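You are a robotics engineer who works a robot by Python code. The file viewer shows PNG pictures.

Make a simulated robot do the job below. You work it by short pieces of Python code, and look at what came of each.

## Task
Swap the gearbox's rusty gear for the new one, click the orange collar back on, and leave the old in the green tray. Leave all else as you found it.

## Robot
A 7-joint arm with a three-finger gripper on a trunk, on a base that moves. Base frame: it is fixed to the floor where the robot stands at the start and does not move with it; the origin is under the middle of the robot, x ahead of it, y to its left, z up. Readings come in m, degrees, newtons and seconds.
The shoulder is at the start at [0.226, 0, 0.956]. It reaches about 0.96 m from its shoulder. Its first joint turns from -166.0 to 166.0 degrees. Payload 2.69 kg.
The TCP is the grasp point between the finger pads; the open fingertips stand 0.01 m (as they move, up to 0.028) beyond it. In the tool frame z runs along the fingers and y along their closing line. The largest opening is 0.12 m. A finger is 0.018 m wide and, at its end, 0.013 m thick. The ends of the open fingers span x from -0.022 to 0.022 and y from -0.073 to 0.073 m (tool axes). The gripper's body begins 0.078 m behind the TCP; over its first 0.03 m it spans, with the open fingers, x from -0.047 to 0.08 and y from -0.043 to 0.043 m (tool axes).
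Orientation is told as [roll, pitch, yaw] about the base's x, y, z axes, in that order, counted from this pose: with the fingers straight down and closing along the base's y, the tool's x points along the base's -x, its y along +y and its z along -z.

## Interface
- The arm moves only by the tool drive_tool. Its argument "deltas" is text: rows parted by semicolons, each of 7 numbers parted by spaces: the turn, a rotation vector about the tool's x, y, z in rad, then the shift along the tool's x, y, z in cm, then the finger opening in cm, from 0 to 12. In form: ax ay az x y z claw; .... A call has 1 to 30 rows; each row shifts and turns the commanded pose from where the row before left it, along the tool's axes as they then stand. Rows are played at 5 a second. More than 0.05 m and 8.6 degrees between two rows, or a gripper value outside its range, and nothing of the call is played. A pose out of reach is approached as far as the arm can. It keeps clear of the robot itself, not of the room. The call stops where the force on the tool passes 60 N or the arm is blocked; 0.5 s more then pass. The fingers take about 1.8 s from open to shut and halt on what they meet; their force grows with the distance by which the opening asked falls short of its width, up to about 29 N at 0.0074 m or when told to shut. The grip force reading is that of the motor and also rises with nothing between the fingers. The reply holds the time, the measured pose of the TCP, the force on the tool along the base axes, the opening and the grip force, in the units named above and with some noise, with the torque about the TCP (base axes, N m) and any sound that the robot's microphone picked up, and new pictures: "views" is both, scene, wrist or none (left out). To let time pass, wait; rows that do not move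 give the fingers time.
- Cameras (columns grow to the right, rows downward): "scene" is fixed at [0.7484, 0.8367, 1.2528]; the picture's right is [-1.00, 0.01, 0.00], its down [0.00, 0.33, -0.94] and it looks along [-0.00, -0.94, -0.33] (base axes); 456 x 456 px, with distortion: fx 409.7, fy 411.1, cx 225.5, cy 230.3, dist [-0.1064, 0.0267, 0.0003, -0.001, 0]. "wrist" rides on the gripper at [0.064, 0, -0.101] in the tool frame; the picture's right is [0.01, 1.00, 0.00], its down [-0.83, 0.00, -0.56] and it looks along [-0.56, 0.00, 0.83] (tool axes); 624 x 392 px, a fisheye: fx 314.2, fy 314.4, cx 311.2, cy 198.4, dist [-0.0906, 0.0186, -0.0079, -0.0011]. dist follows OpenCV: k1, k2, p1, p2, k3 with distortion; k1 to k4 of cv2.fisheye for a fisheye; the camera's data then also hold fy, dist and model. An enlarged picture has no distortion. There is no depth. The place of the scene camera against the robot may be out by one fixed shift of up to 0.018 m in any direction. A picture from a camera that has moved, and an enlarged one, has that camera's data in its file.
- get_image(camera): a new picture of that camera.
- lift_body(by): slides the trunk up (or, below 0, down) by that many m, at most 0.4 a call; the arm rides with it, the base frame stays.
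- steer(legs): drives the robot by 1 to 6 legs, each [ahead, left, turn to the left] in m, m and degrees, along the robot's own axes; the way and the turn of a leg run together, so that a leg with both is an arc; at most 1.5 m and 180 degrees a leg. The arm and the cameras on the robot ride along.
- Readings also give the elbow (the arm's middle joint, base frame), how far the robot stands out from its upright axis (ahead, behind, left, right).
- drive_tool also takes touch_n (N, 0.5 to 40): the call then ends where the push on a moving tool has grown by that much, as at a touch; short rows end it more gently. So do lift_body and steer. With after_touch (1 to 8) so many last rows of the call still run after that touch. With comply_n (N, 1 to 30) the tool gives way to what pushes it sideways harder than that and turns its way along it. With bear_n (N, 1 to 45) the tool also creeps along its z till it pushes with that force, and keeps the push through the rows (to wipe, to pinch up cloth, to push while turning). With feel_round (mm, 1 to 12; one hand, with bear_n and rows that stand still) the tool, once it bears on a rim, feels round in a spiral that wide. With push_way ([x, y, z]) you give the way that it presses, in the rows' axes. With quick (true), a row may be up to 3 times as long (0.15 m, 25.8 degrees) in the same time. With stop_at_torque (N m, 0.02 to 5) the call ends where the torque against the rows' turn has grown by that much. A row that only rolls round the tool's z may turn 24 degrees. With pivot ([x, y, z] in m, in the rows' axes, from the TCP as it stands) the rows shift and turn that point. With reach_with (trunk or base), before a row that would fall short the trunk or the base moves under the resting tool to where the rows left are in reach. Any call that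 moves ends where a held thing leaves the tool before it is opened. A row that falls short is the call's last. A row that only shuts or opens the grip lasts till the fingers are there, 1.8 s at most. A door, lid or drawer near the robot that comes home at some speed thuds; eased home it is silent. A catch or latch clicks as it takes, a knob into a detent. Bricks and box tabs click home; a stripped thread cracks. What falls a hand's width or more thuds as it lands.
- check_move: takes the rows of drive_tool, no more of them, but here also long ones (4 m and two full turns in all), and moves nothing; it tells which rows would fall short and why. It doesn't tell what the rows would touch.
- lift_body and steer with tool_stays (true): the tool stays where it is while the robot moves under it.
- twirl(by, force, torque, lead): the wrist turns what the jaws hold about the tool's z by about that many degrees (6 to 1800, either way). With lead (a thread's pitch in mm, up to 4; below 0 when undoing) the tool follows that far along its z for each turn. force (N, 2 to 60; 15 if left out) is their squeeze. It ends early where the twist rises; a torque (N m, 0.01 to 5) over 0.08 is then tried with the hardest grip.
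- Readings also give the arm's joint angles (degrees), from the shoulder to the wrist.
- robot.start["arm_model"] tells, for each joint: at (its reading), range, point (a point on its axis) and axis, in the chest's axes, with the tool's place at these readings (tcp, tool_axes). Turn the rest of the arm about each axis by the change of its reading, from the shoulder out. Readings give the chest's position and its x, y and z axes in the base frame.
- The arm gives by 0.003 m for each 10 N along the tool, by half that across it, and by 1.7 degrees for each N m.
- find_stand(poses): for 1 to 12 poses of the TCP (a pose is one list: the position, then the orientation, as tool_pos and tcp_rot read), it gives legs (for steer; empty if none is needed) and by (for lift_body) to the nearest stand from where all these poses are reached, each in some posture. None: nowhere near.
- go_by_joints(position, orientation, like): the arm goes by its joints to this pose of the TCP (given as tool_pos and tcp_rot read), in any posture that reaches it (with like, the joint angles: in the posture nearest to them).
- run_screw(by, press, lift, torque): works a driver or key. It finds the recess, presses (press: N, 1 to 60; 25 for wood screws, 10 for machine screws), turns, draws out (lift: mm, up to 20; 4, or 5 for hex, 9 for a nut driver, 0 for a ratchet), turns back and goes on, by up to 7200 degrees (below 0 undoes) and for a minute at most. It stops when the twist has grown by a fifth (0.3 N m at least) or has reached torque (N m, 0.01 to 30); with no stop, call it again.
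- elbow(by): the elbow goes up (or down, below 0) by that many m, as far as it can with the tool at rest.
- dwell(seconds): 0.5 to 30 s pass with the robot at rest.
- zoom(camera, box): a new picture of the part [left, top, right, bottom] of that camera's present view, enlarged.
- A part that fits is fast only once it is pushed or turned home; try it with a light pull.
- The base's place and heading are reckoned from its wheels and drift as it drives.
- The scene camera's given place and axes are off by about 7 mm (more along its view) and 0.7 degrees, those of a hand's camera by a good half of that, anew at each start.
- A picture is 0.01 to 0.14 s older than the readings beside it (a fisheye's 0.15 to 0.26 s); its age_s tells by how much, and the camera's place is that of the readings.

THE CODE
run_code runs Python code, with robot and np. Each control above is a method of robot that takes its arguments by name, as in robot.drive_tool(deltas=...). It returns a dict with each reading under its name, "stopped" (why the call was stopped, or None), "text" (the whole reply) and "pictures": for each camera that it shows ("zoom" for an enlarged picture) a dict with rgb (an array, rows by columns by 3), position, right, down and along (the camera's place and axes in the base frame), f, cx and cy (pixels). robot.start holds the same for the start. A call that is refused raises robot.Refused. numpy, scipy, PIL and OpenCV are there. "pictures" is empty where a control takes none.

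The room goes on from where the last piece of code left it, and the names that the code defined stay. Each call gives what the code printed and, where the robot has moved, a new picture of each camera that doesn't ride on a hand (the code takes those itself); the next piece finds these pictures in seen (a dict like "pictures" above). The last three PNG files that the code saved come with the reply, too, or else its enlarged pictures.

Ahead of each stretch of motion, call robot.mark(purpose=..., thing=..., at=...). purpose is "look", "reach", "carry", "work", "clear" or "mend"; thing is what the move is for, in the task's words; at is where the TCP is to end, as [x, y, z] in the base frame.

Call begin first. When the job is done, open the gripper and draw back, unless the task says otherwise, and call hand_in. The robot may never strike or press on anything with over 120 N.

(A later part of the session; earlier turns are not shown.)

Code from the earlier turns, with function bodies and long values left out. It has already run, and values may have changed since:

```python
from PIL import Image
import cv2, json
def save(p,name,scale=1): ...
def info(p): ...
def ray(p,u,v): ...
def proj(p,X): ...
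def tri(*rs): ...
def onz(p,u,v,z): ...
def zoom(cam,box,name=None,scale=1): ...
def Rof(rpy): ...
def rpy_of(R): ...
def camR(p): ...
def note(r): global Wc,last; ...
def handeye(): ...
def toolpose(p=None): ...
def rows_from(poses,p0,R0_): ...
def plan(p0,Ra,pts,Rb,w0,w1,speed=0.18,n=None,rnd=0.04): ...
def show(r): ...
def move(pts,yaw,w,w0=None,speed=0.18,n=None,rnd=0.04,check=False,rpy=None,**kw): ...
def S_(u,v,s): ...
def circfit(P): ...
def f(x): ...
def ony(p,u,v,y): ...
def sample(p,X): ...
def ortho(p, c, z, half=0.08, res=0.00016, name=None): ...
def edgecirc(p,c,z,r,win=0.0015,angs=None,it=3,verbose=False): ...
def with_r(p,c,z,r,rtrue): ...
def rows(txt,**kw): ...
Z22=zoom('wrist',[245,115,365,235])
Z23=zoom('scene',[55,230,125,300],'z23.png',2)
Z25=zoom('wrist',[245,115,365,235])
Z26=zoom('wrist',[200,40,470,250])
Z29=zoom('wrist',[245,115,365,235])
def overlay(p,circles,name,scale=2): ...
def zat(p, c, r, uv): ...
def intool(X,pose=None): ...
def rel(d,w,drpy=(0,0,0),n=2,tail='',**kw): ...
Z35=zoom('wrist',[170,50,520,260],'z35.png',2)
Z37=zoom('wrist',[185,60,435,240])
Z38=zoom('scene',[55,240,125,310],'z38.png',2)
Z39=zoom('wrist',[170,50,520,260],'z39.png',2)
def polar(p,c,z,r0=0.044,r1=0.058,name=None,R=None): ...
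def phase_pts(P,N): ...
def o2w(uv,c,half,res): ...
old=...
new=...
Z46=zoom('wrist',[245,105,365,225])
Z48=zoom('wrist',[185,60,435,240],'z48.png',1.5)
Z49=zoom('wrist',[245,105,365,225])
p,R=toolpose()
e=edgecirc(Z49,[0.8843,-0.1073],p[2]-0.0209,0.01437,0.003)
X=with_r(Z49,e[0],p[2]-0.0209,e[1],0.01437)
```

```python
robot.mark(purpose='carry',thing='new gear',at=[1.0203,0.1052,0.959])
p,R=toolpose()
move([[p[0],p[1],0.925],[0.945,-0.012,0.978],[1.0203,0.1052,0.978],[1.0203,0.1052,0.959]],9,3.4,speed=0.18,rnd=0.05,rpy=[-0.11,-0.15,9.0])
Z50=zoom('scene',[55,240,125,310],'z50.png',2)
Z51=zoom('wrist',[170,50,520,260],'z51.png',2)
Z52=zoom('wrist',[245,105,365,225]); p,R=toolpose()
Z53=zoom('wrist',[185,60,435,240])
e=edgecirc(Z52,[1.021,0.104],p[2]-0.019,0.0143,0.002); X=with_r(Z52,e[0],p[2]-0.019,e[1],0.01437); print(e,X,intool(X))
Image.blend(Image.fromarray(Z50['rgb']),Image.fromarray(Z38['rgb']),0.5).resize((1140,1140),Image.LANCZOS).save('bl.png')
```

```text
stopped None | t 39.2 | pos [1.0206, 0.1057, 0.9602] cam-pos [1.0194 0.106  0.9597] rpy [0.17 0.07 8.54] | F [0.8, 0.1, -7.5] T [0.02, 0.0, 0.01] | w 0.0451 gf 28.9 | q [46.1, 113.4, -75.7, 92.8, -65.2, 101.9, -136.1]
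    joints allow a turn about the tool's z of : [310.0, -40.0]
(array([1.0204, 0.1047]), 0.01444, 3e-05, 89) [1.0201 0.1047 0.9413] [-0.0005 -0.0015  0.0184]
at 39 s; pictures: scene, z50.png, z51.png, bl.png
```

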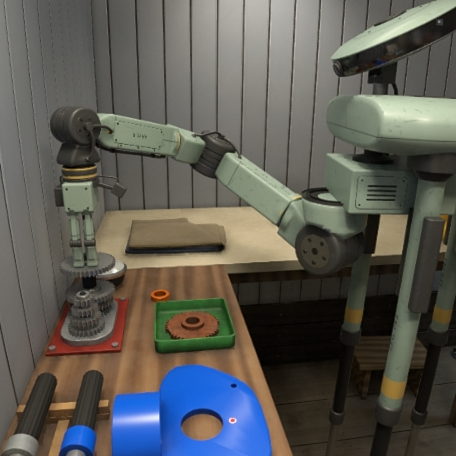

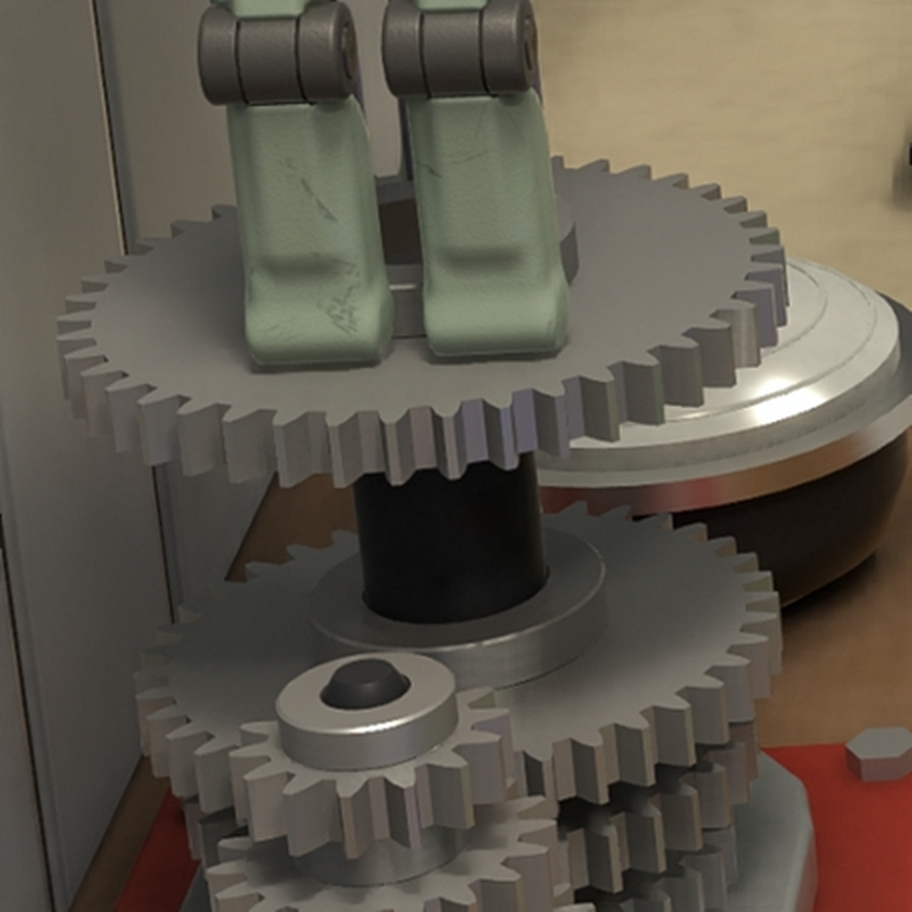

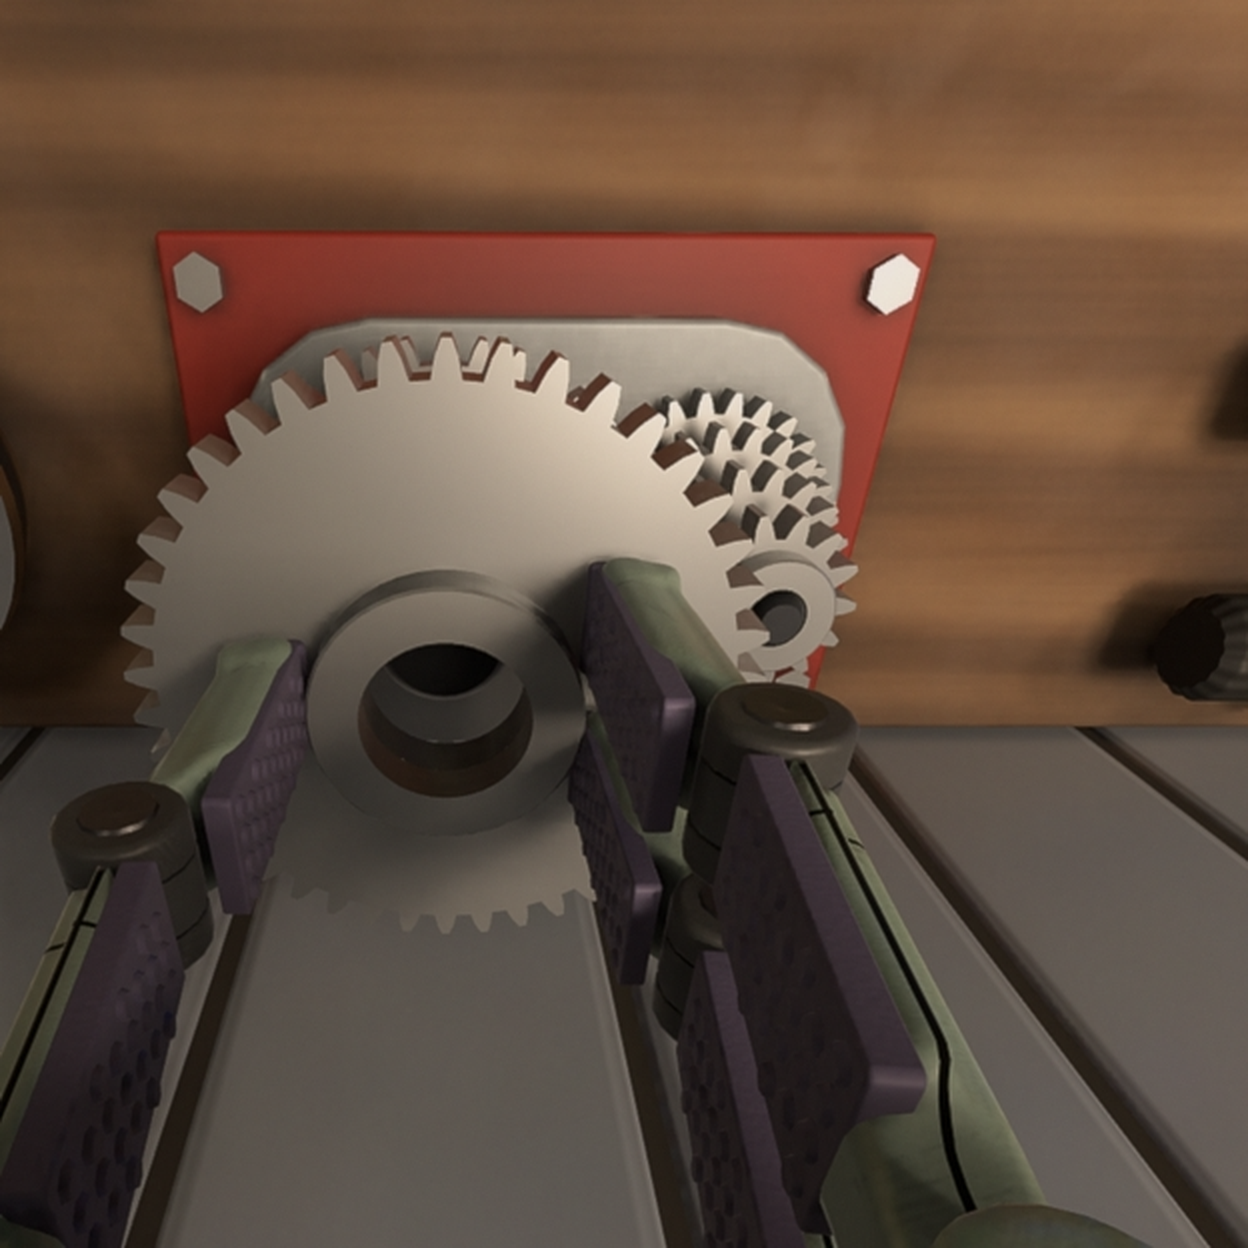

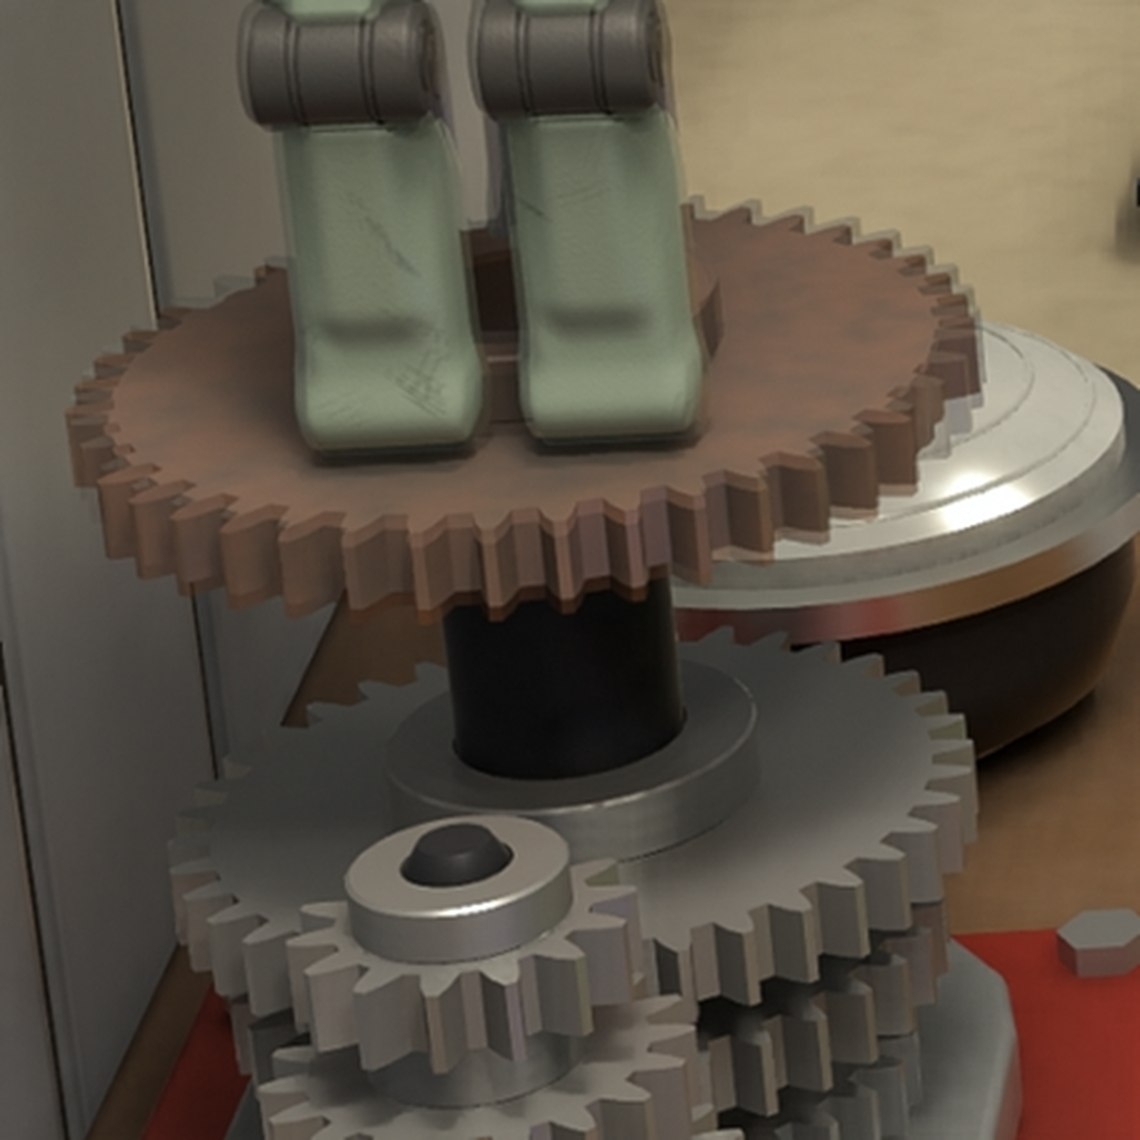

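```python
robot.mark(purpose='carry',thing='new gear',at=[1.0203,0.1052,0.9165])
rel([0.0009,-0.0008,-0.011],3.4,(-0.28,-0.22,0.47),n=3)
Z54=zoom('scene',[55,240,125,310],'z54.png',2)
Z55=zoom('wrist',[170,50,520,260],'z55.png',2)
Z56=zoom('wrist',[245,105,365,225],'z56.png',1.5); p,R=toolpose()
e=edgecirc(Z56,[1.021,0.104],p[2]-0.019,0.0143,0.002); X=with_r(Z56,e[0],p[2]-0.019,e[1],0.01437); print(e,X,intool(X))
def bolts(p):
    out=[]
    for c in ([0.9735,0.0325],[0.9453,0.2092]):
        im=ortho(p,c,0.8125,half=0.012,res=0.00006).astype(float)
        m=(im[...,1]>0.62*im[...,0])&(im[...,1]>70)
        n,lab,st,cen=cv2.connectedComponentsWithStats(m.astype(np.uint8)); k=lab[200,200]
        out.append(o2w([cen[k]],c,0.012,0.00006)[0])
    d=out[1]-out[0]; return np.array(out).ravel(),round(np.degrees(np.arctan2(-d[0],d[1])),2)
for nm,q in dict(grip=Z35,hover=Z39,newhover=Z51,now=Z55).items(): print(nm,bolts(q))
```

```text
stopped None | t 40.2 | pos [1.0211, 0.1058, 0.9489] cam-pos [1.0214 0.104  0.9493] rpy [ 0.16 -0.43  9.06] | F [-0.3, 0.3, -5.5] T [-0.02, 0.0, -0.02] | w 0.0451 gf 29.3 | q [46.5, 112.5, -76.2, 94.0, -66.3, 100.7, -136.3]
    joints allow a turn about the tool's z of : [310.0, -40.0]
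(array([1.0226, 0.1027]), 0.01448, 1e-05, 89) [1.0221 0.1027 0.9312] [-0.0003 -0.0015  0.0181]
grip (array([0.9742, 0.0319, 0.9471, 0.2085]), np.float64(8.73))
hover (array([0.9728, 0.0318, 0.9458, 0.2087]), np.float64(8.69))
newhover (array([0.9721, 0.0326, 0.9452, 0.2082]), np.float64(8.72))
now (array([0.9734, 0.0312, 0.9461, 0.2089]), np.float64(8.75))
at 40 s; pictures: scene, z54.png, z55.png, z56.png
```

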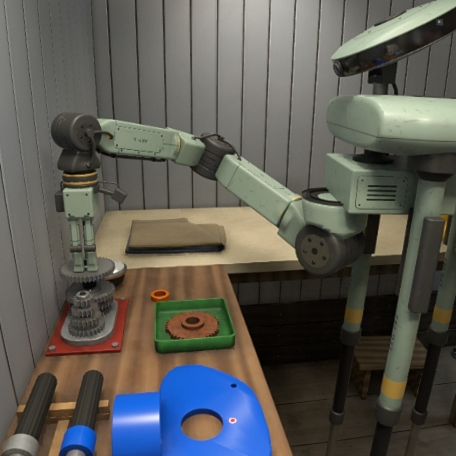

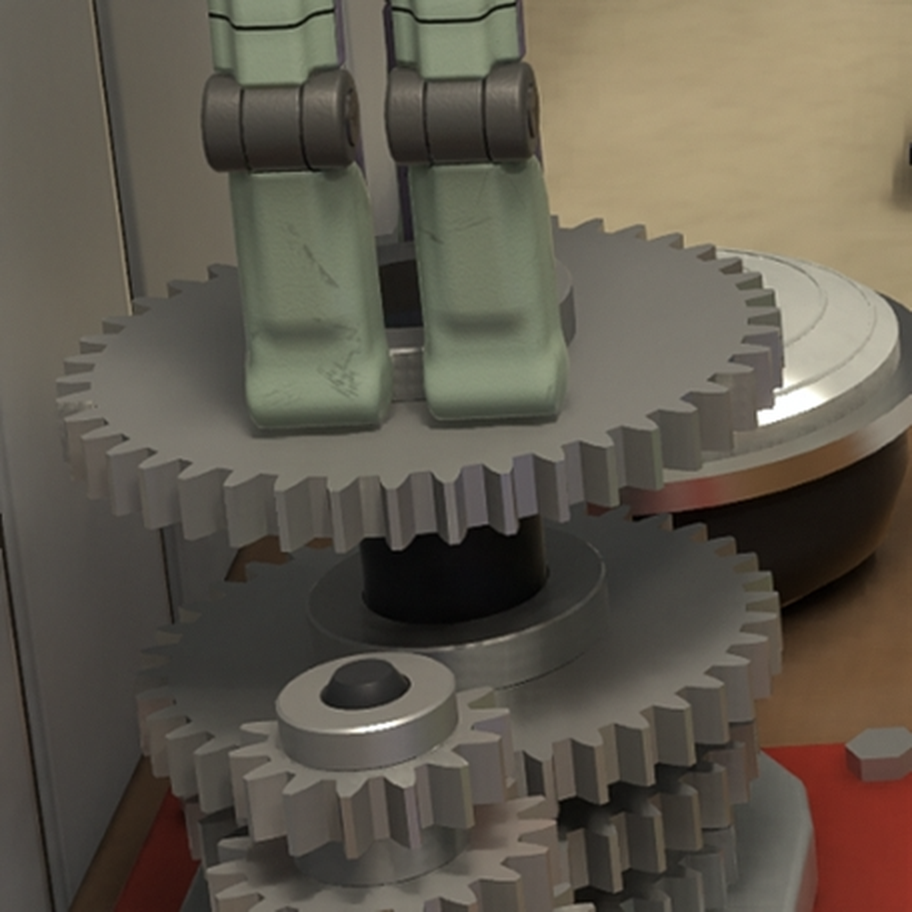

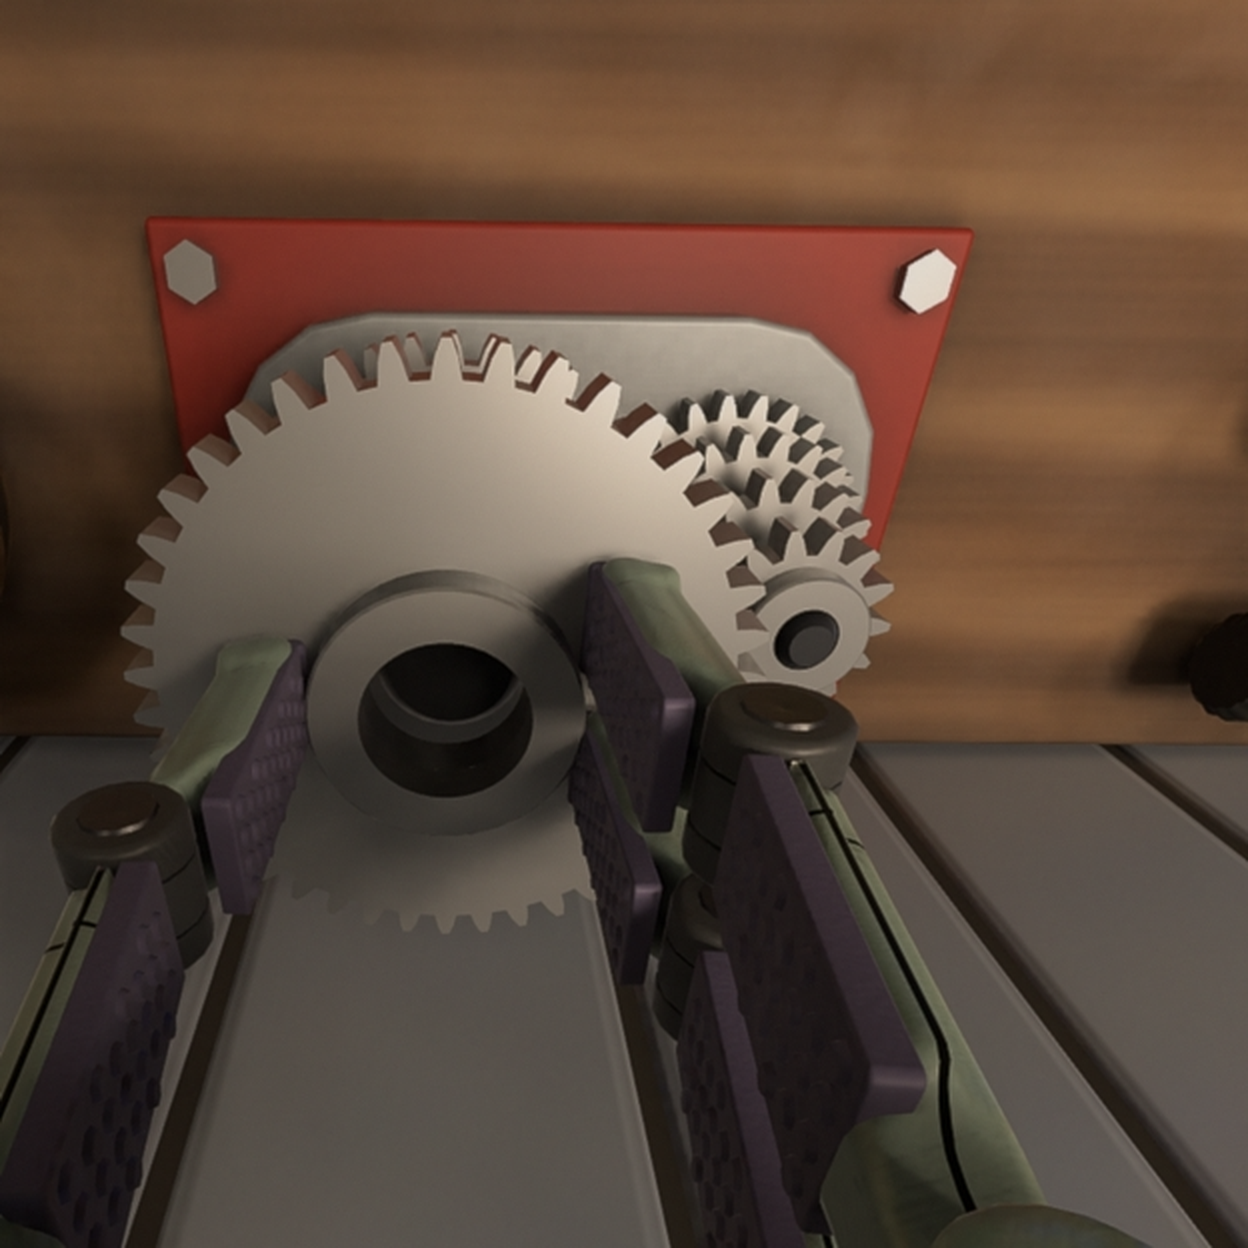

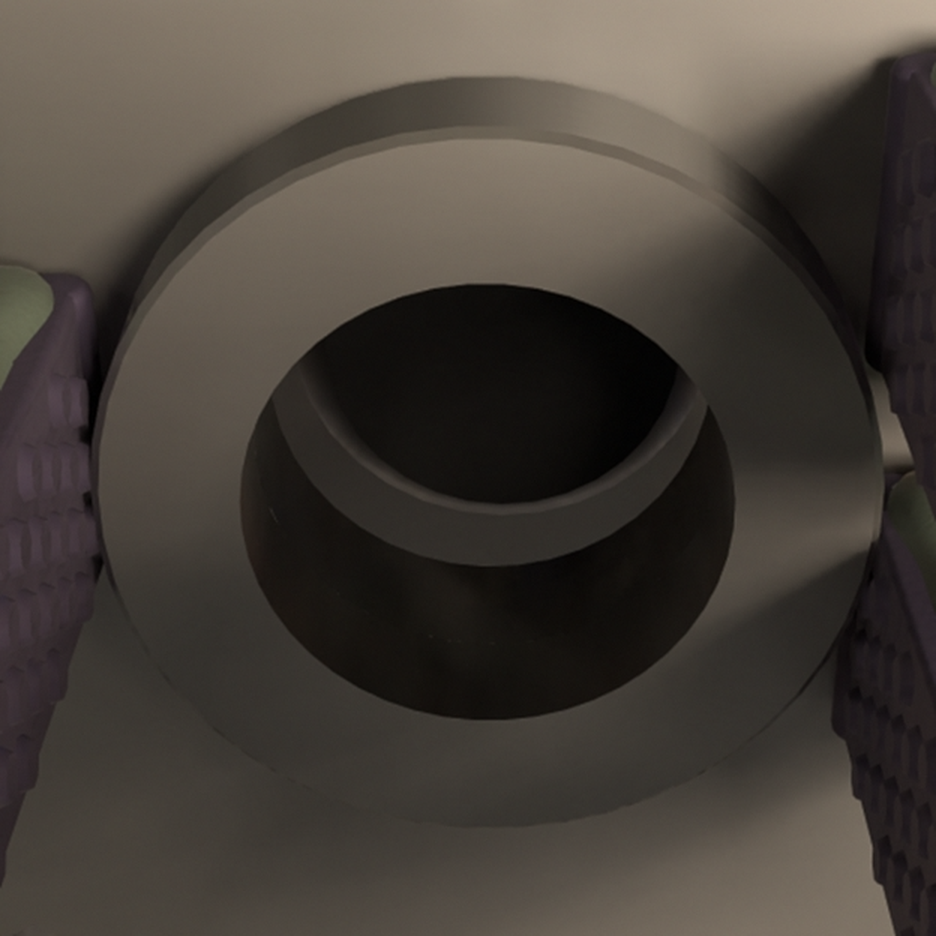

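```python
robot.mark(purpose='work',thing='new gear',at=[1.0205,0.105,0.9165])
p,R=toolpose()
d=np.array([-0.0005,0.0006,0])
ps=[(p+d+[0,0,-0.002*k],R,3.4) for k in range(1,19)]
r=rows(rows_from(ps,p,R),touch_n=9)
Z57=zoom('scene',[55,240,125,310],'z57.png',2)
Z58=zoom('wrist',[170,50,520,260],'z58.png',2)
Z59=zoom('wrist',[245,105,365,225]); p,R=toolpose()
e=edgecirc(Z59,[1.021,0.104],p[2]-0.019,0.0143,0.002,angs=np.arange(110,270,3)); X=with_r(Z59,e[0],p[2]-0.019,e[1],0.01437); print(e,X,intool(X))
```

```text
stopped stopped in row 18: the force on the tool changed by as much as was asked; the commanded pose now lies on the row's line, as far along as the tool got | t 44.5 | pos [1.0209, 0.106, 0.9173] cam-pos [1.0206 0.1043 0.918 ] rpy [ 0.12 -0.24  9.09] | F [-1.0, 1.1, -4.9] T [0.02, 0.06, -0.01] | w 0.0451 gf 28.4 | q [46.9, 110.2, -78.2, 96.9, -68.4, 98.4, -135.2]
    joints allow a turn about the tool's z of : [310.0, -40.0]
    stopped in row 18 : the force on the tool changed by as much as was asked; the commanded pose now lies on the row's line, as far along as the tool got
(array([1.0213, 0.1031]), 0.01453, 2e-05, 54) [1.0206 0.103  0.9003] [ 0.0003 -0.0013  0.0177]
at 45 s; pictures: scene, z57.png, z58.png
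```

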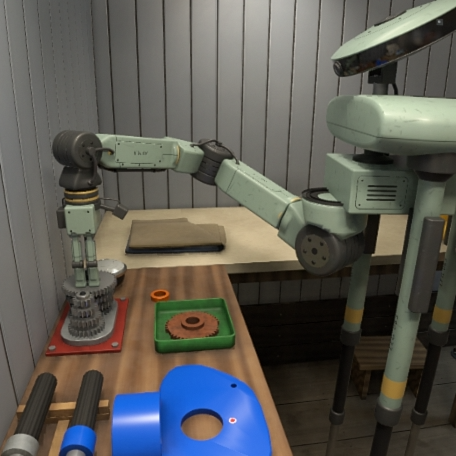

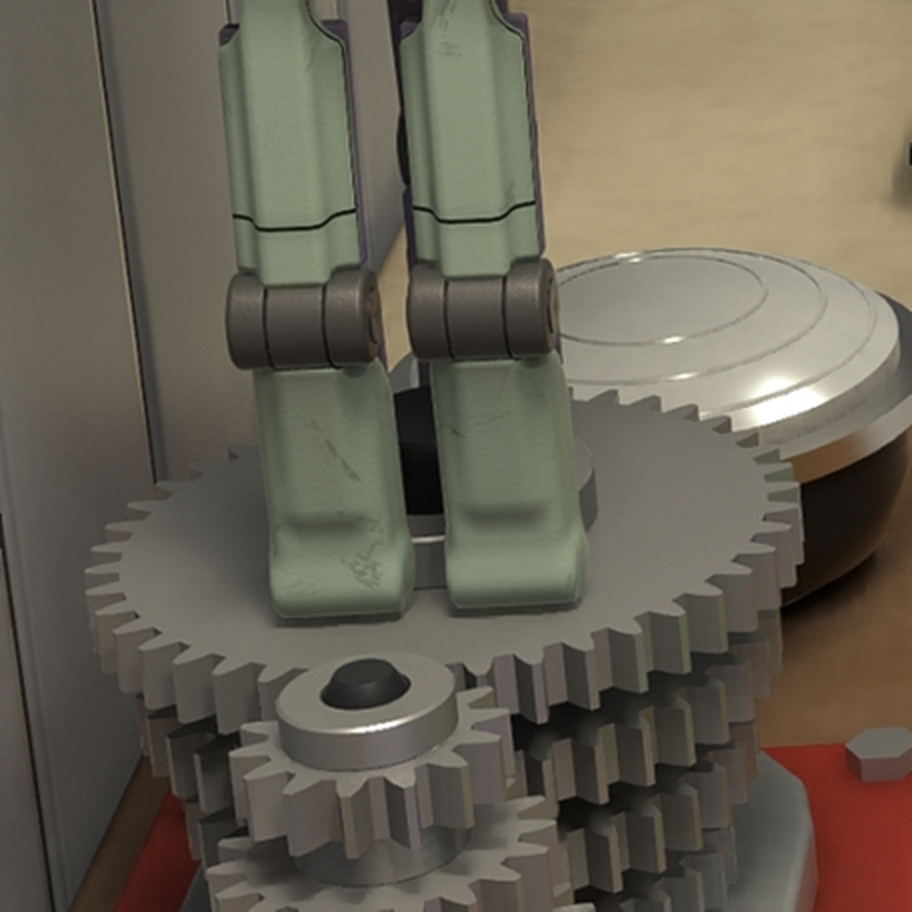

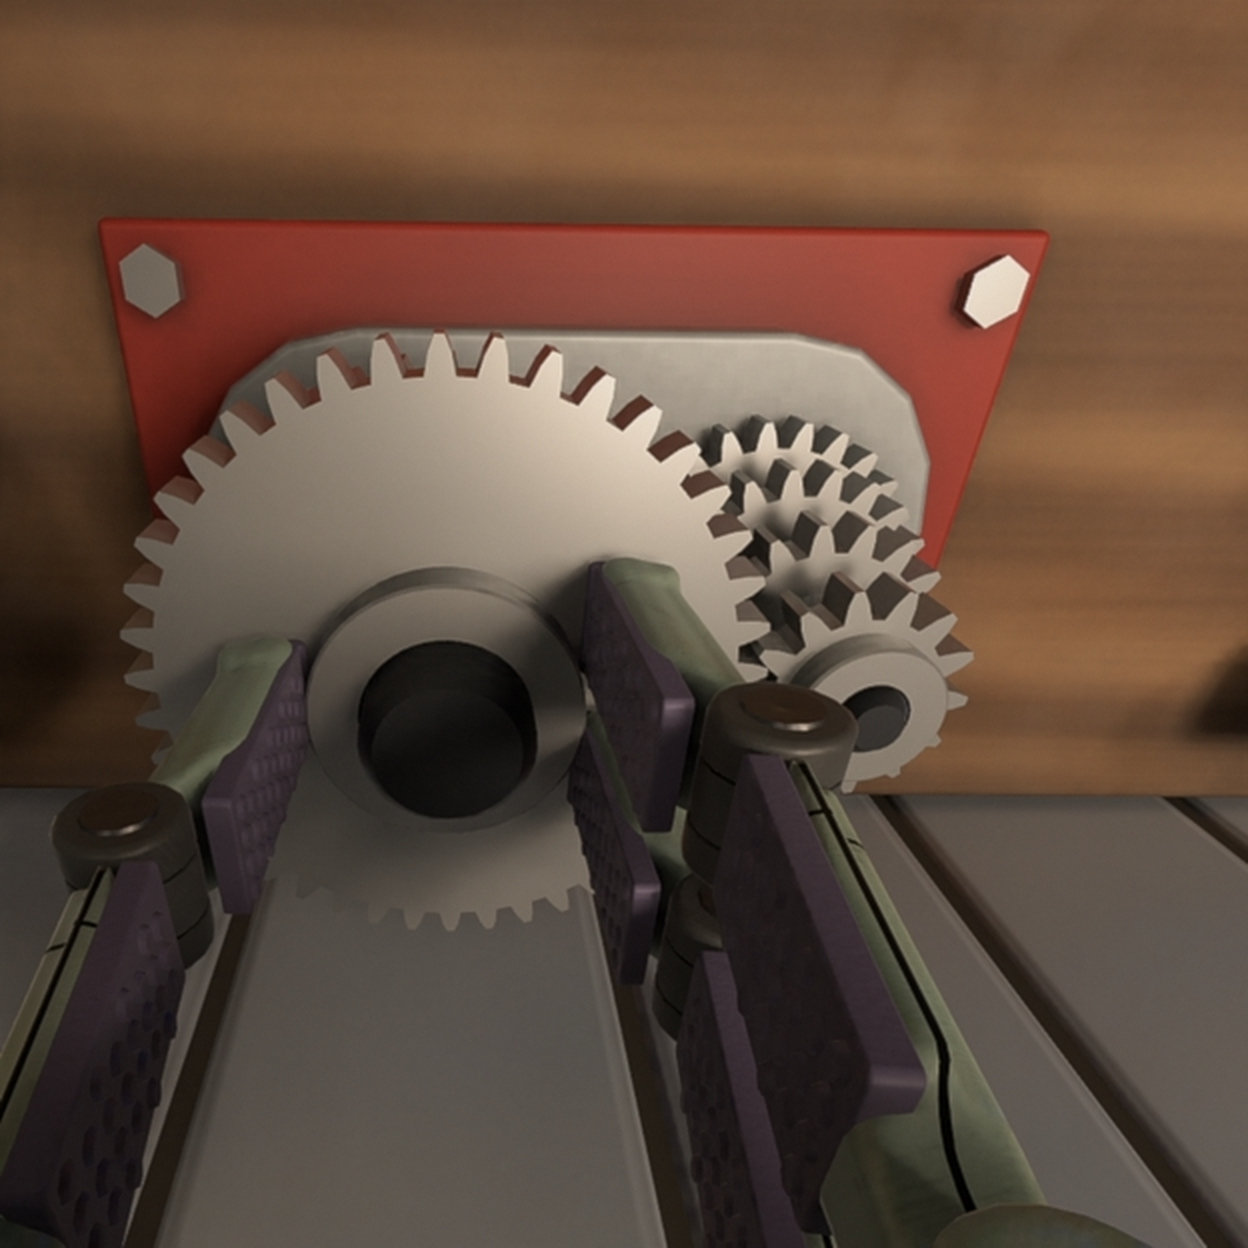

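```python
robot.mark(purpose='clear',thing='new gear',at=[1.0206,0.105,0.9175])
rows('0 0 0 0 0 0 6.0; 0 0 0 0 0 0 6.0')
robot.mark(purpose='reach',thing='orange collar',at=[0.895,0.009,0.8295])
p,R=toolpose()
move([[p[0],p[1],0.972],[0.97,0.067,0.972],[0.8951,0.0088,0.94],[0.8951,0.0088,0.836]],9,6.0,speed=0.18,rnd=0.04)
Z60=zoom('scene',[55,230,125,300],'z60.png',2)
Image.blend(Image.fromarray(Z60['rgb']),Image.fromarray(Z23['rgb']),0.5).resize((1140,1140),Image.LANCZOS).save('bl.png')
Z61=zoom('wrist',[180,90,460,290],'z61.png',1.5)
Z62=zoom('wrist',[245,115,365,235]); p,R=toolpose()
e=edgecirc(Z62,[0.895,0.0073],0.8119,0.0145,0.003); X=with_r(Z62,e[0],0.8119,e[1],0.0145); print(e,X,intool(X))
for q in (Z22,Z25,Z29):
    pq=toolpose(q); e=edgecirc(q,pq[0][:2]+[0,-0.0015],pq[0][2]-0.0173,0.0145,0.003); print(intool(with_r(q,e[0],pq[0][2]-0.0173,e[1],0.0145),pq))
```

```text
stopped None | t 45.5 | pos [1.021, 0.106, 0.9173] cam-pos [1.0206 0.1043 0.918 ] rpy [ 0.12 -0.25  9.1 ] | F [0.0, -0.3, -0.1] T [-0.01, 0.01, 0.0] | w 0.0597 gf 0.0 | q [46.8, 110.2, -78.3, 96.9, -68.5, 98.4, -135.2]
    mean force : [-0.21, 0.19, -1.11]
    joints allow a turn about the tool's z of : [310.0, -40.0]
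stopped None | t 48.4 | pos [0.8974, 0.0091, 0.8364] cam-pos [0.8956 0.0075 0.8358] rpy [-0.38  0.1   9.03] | F [-0.6, 0.3, 0.4] T [-0.02, -0.01, 0.01] | w 0.0597 gf 0.1 | q [72.8, 100.5, -75.8, 126.4, -73.3, 95.2, -133.3]
    joints allow a turn about the tool's z of : [110.0, -40.0]
(array([0.8924, 0.0072]), 0.01416, 3e-05, 90) [0.8938 0.0074 0.8089] [0.0017 0.0004 0.0269]
[ 0.0002 -0.0014  0.0173]
[ 0.0003 -0.0014  0.0172]
[ 0.0003 -0.0014  0.0173]
at 48 s; pictures: scene, z60.png, bl.png, z61.png
```

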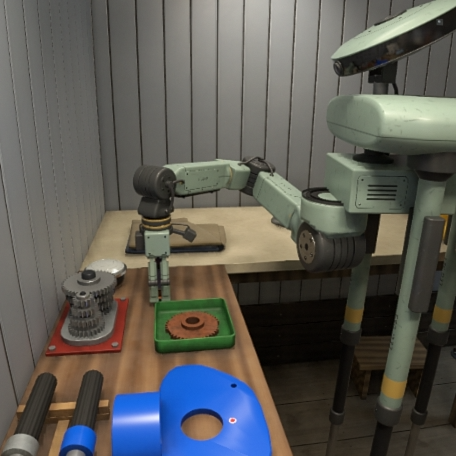

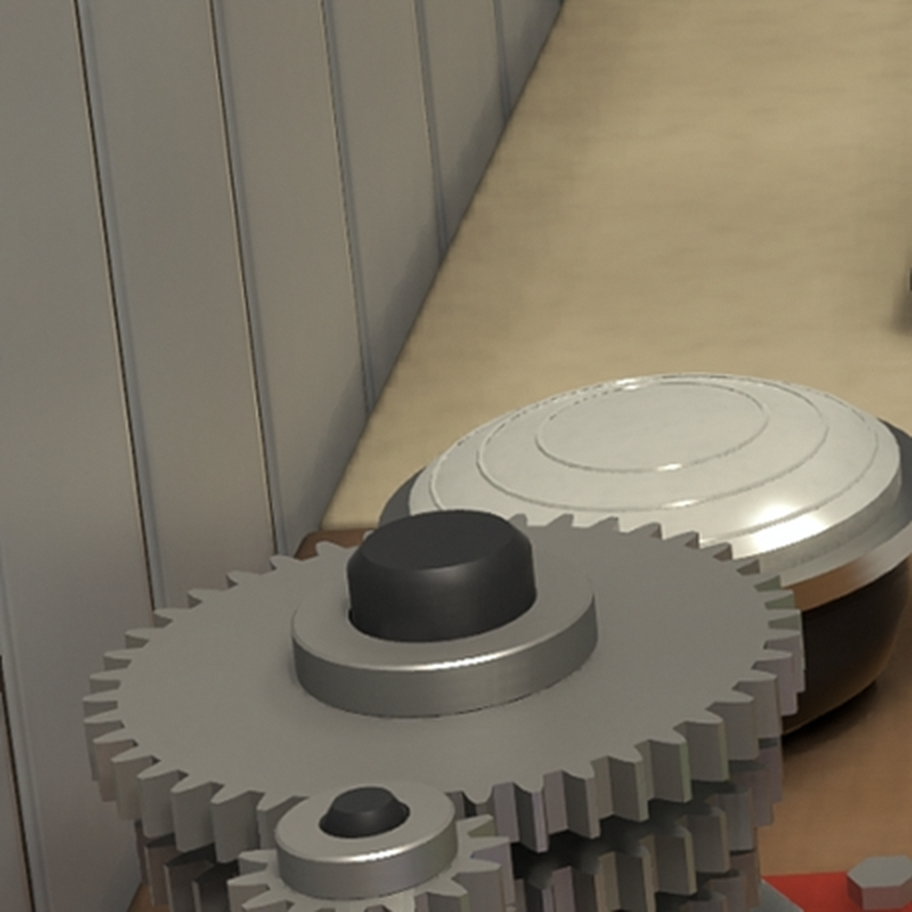

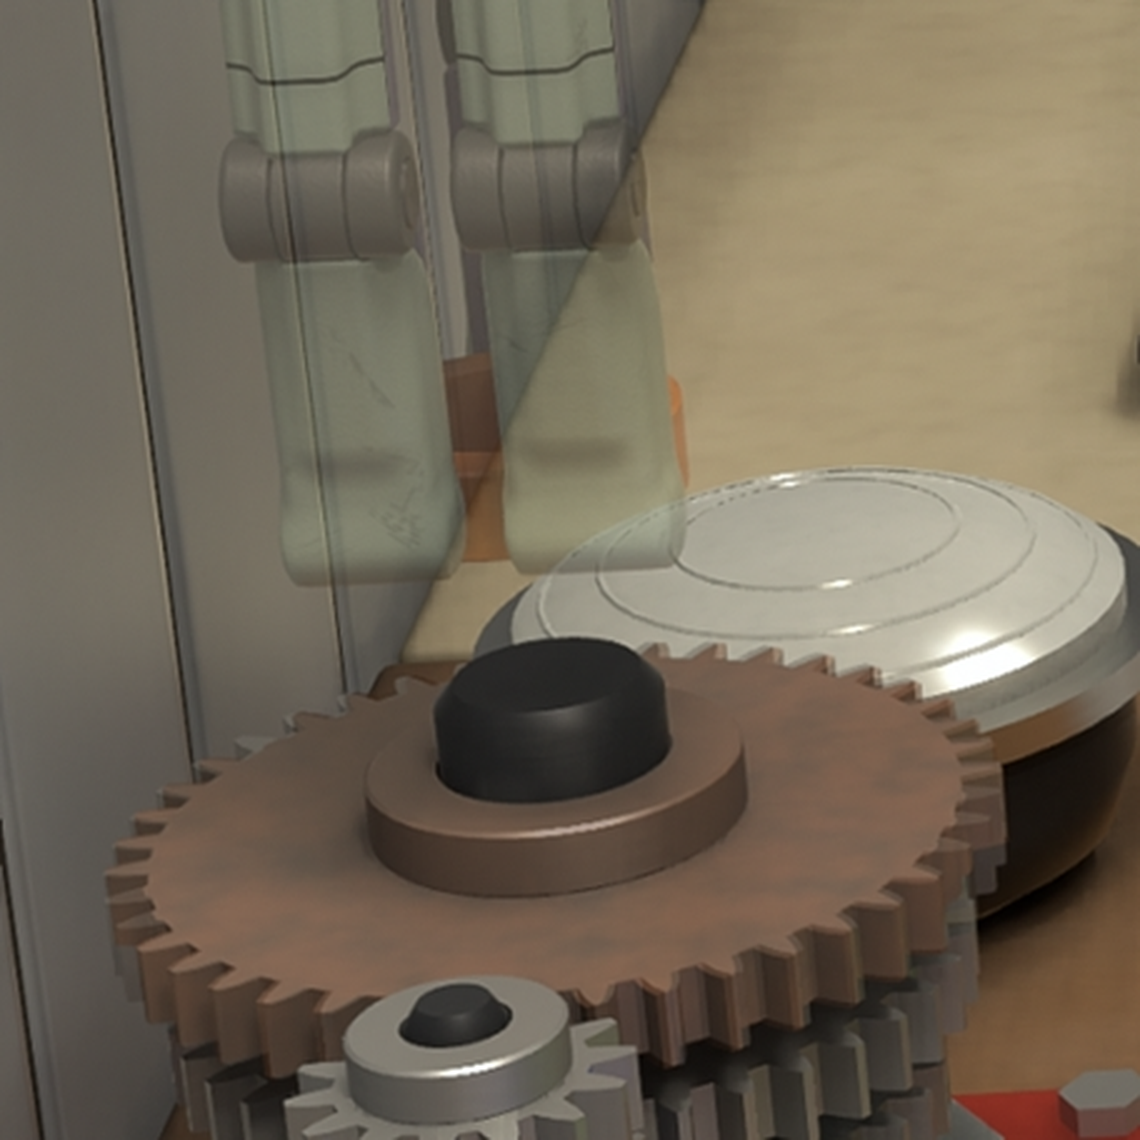

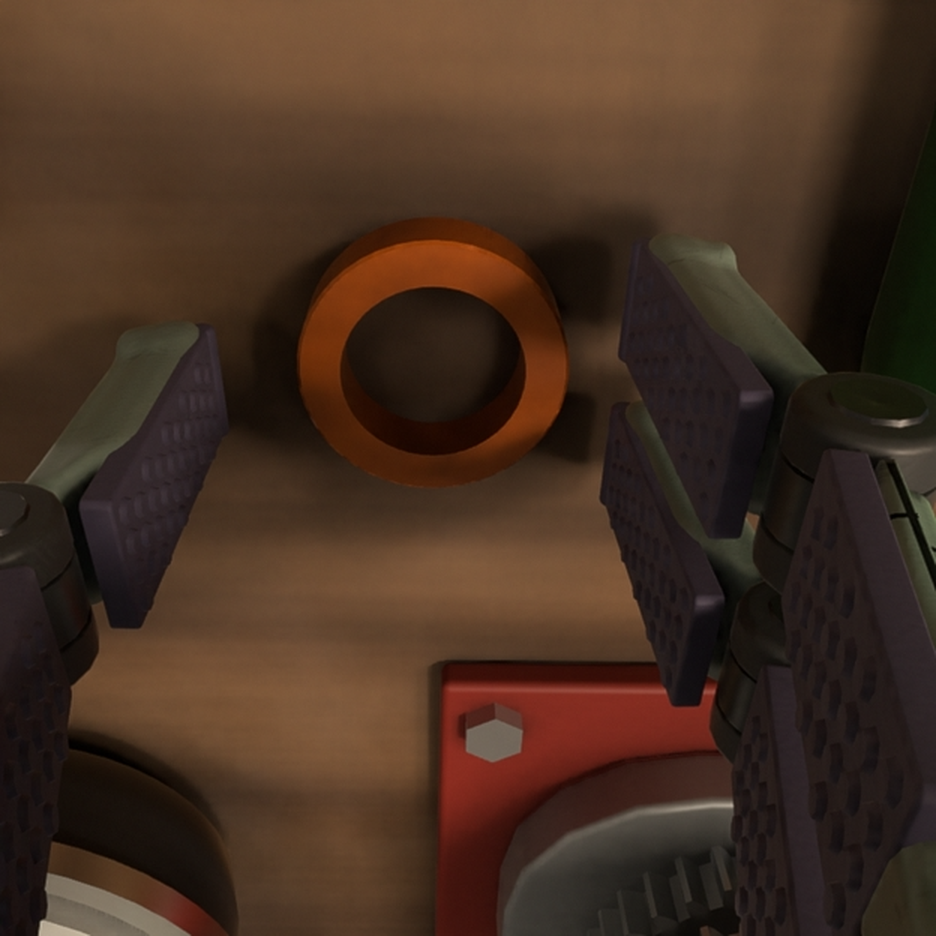

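```python
robot.mark(purpose='reach',thing='orange collar',at=[0.895,0.009,0.8292])
rel([-0.0008,0.0015,-0.0066],6.0,(0.3,0,0),n=3,tail='; 0 0 0 0 0 0 3.0; 0 0 0 0 0 0 3.0; 0 0 0 0 0 0 3.0')
Z63=zoom('wrist',[180,90,460,290],'z63.png',1.5)
def collar_inhand():
    q=zoom('wrist',[245,115,365,235]); pq=toolpose(q)
    e=edgecirc(q,pq[0][:2]+[0,-0.0015],pq[0][2]-0.0173,0.0145,0.0025); X=with_r(q,e[0],pq[0][2]-0.0173,e[1],0.0145); print('collar',e,X,'in tool',intool(X,pq)); return q
q=collar_inhand()
```

```text
stopped None | t 50.6 | pos [0.8958, 0.0112, 0.8314] cam-pos [0.8949 0.0089 0.8304] rpy [ 0.05 -0.14  8.98] | F [-0.6, -0.1, -0.3] T [-0.03, 0.01, -0.01] | w 0.041 gf 28.9 | q [73.0, 99.9, -76.3, 127.1, -73.8, 94.6, -133.0]
    mean force : [-0.48, -0.14, 0.03]
    joints allow a turn about the tool's z of : [120.0, -40.0]
collar (array([0.8948, 0.0075]), 0.0144, 2e-05, 90) [0.8953 0.0076 0.8122] in tool [-0.0001 -0.0014  0.0181]
at 51 s; pictures: scene, z63.png
```

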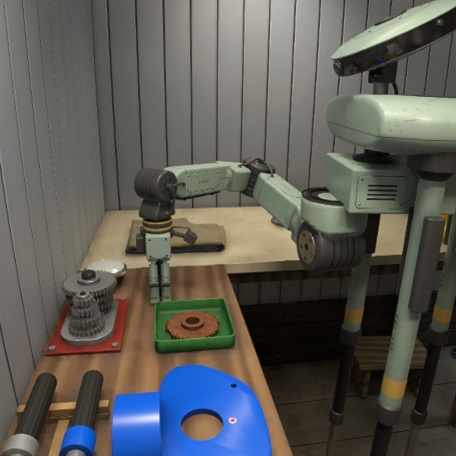

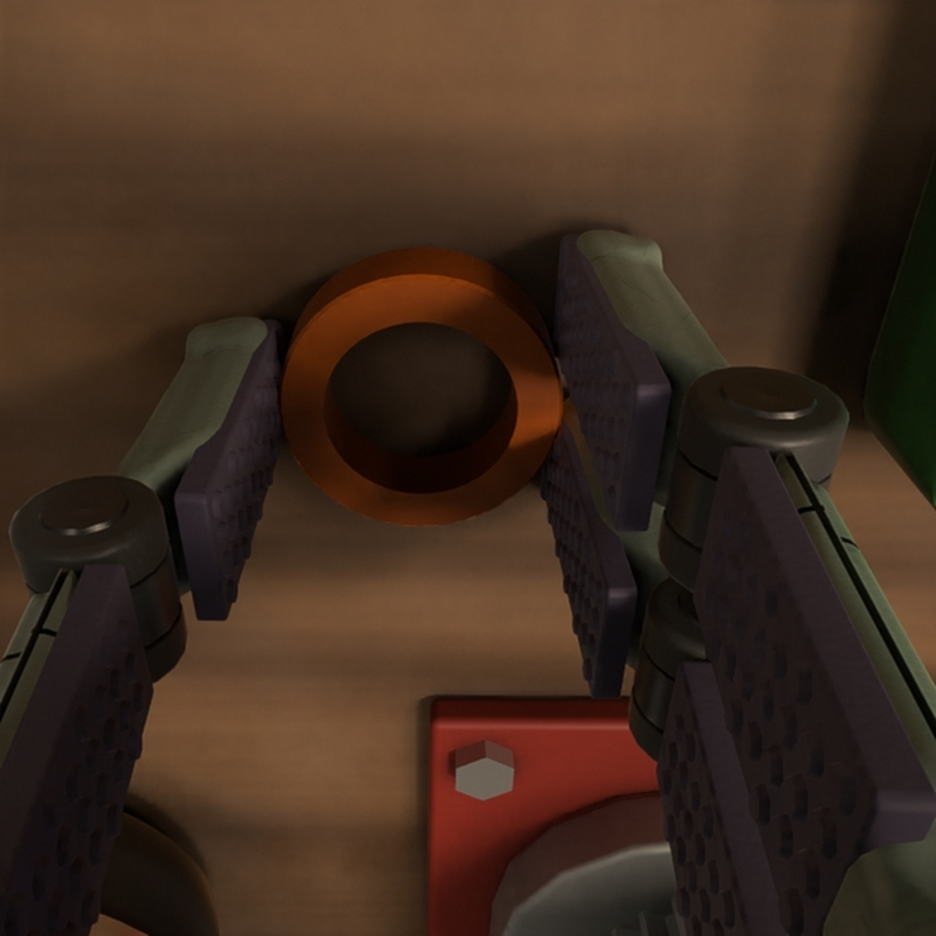

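```python
robot.mark(purpose='carry',thing='orange collar',at=[1.0207,0.1053,0.946])
p,R=toolpose()
ps=plan(p,R,[[p[0],p[1],0.94],[0.97,0.067,0.975],[1.0207,0.1053,0.972],[1.0207,0.1053,0.946]],Rof([0,-0.05,9]),None,3.0,speed=0.18,rnd=0.04)
rows(rows_from(ps+[ps[-1]],p,R))
q=collar_inhand(); save(q,'z64.png',1.5); Z64=q
Z65=zoom('scene',[55,240,125,310],'z65.png',2)
Z66=zoom('wrist',[170,50,520,260],'z66.png',2); print(bolts(Z66))
Z67=zoom('wrist',[245,95,365,215])
e=edgecirc(Z67,[1.021,0.1035],0.8992,0.0223,0.001,angs=np.arange(130,250,3)); print('hub',e)
```

```text
stopped None | t 53.5 | pos [1.0224, 0.1067, 0.9431] cam-pos [1.0215 0.1044 0.9441] rpy [ 0.18 -0.14  9.02] | F [-0.1, -0.1, -0.1] T [0.0, 0.0, 0.01] | w 0.041 gf 28.4 | q [46.2, 111.8, -76.4, 94.2, -66.8, 100.8, -136.1]
    joints allow a turn about the tool's z of : [310.0, -40.0]
collar (array([1.0215, 0.103 ]), 0.01439, 3e-05, 87) [1.0219 0.1031 0.9259] in tool [-0.0002 -0.0014  0.0182]
(array([0.9732, 0.0313, 0.9461, 0.2085]), np.float64(8.7))
hub (array([1.0209, 0.1027]), 0.02253, 2e-05, 37)
at 54 s; pictures: scene, z64.png, z65.png, z66.png
```

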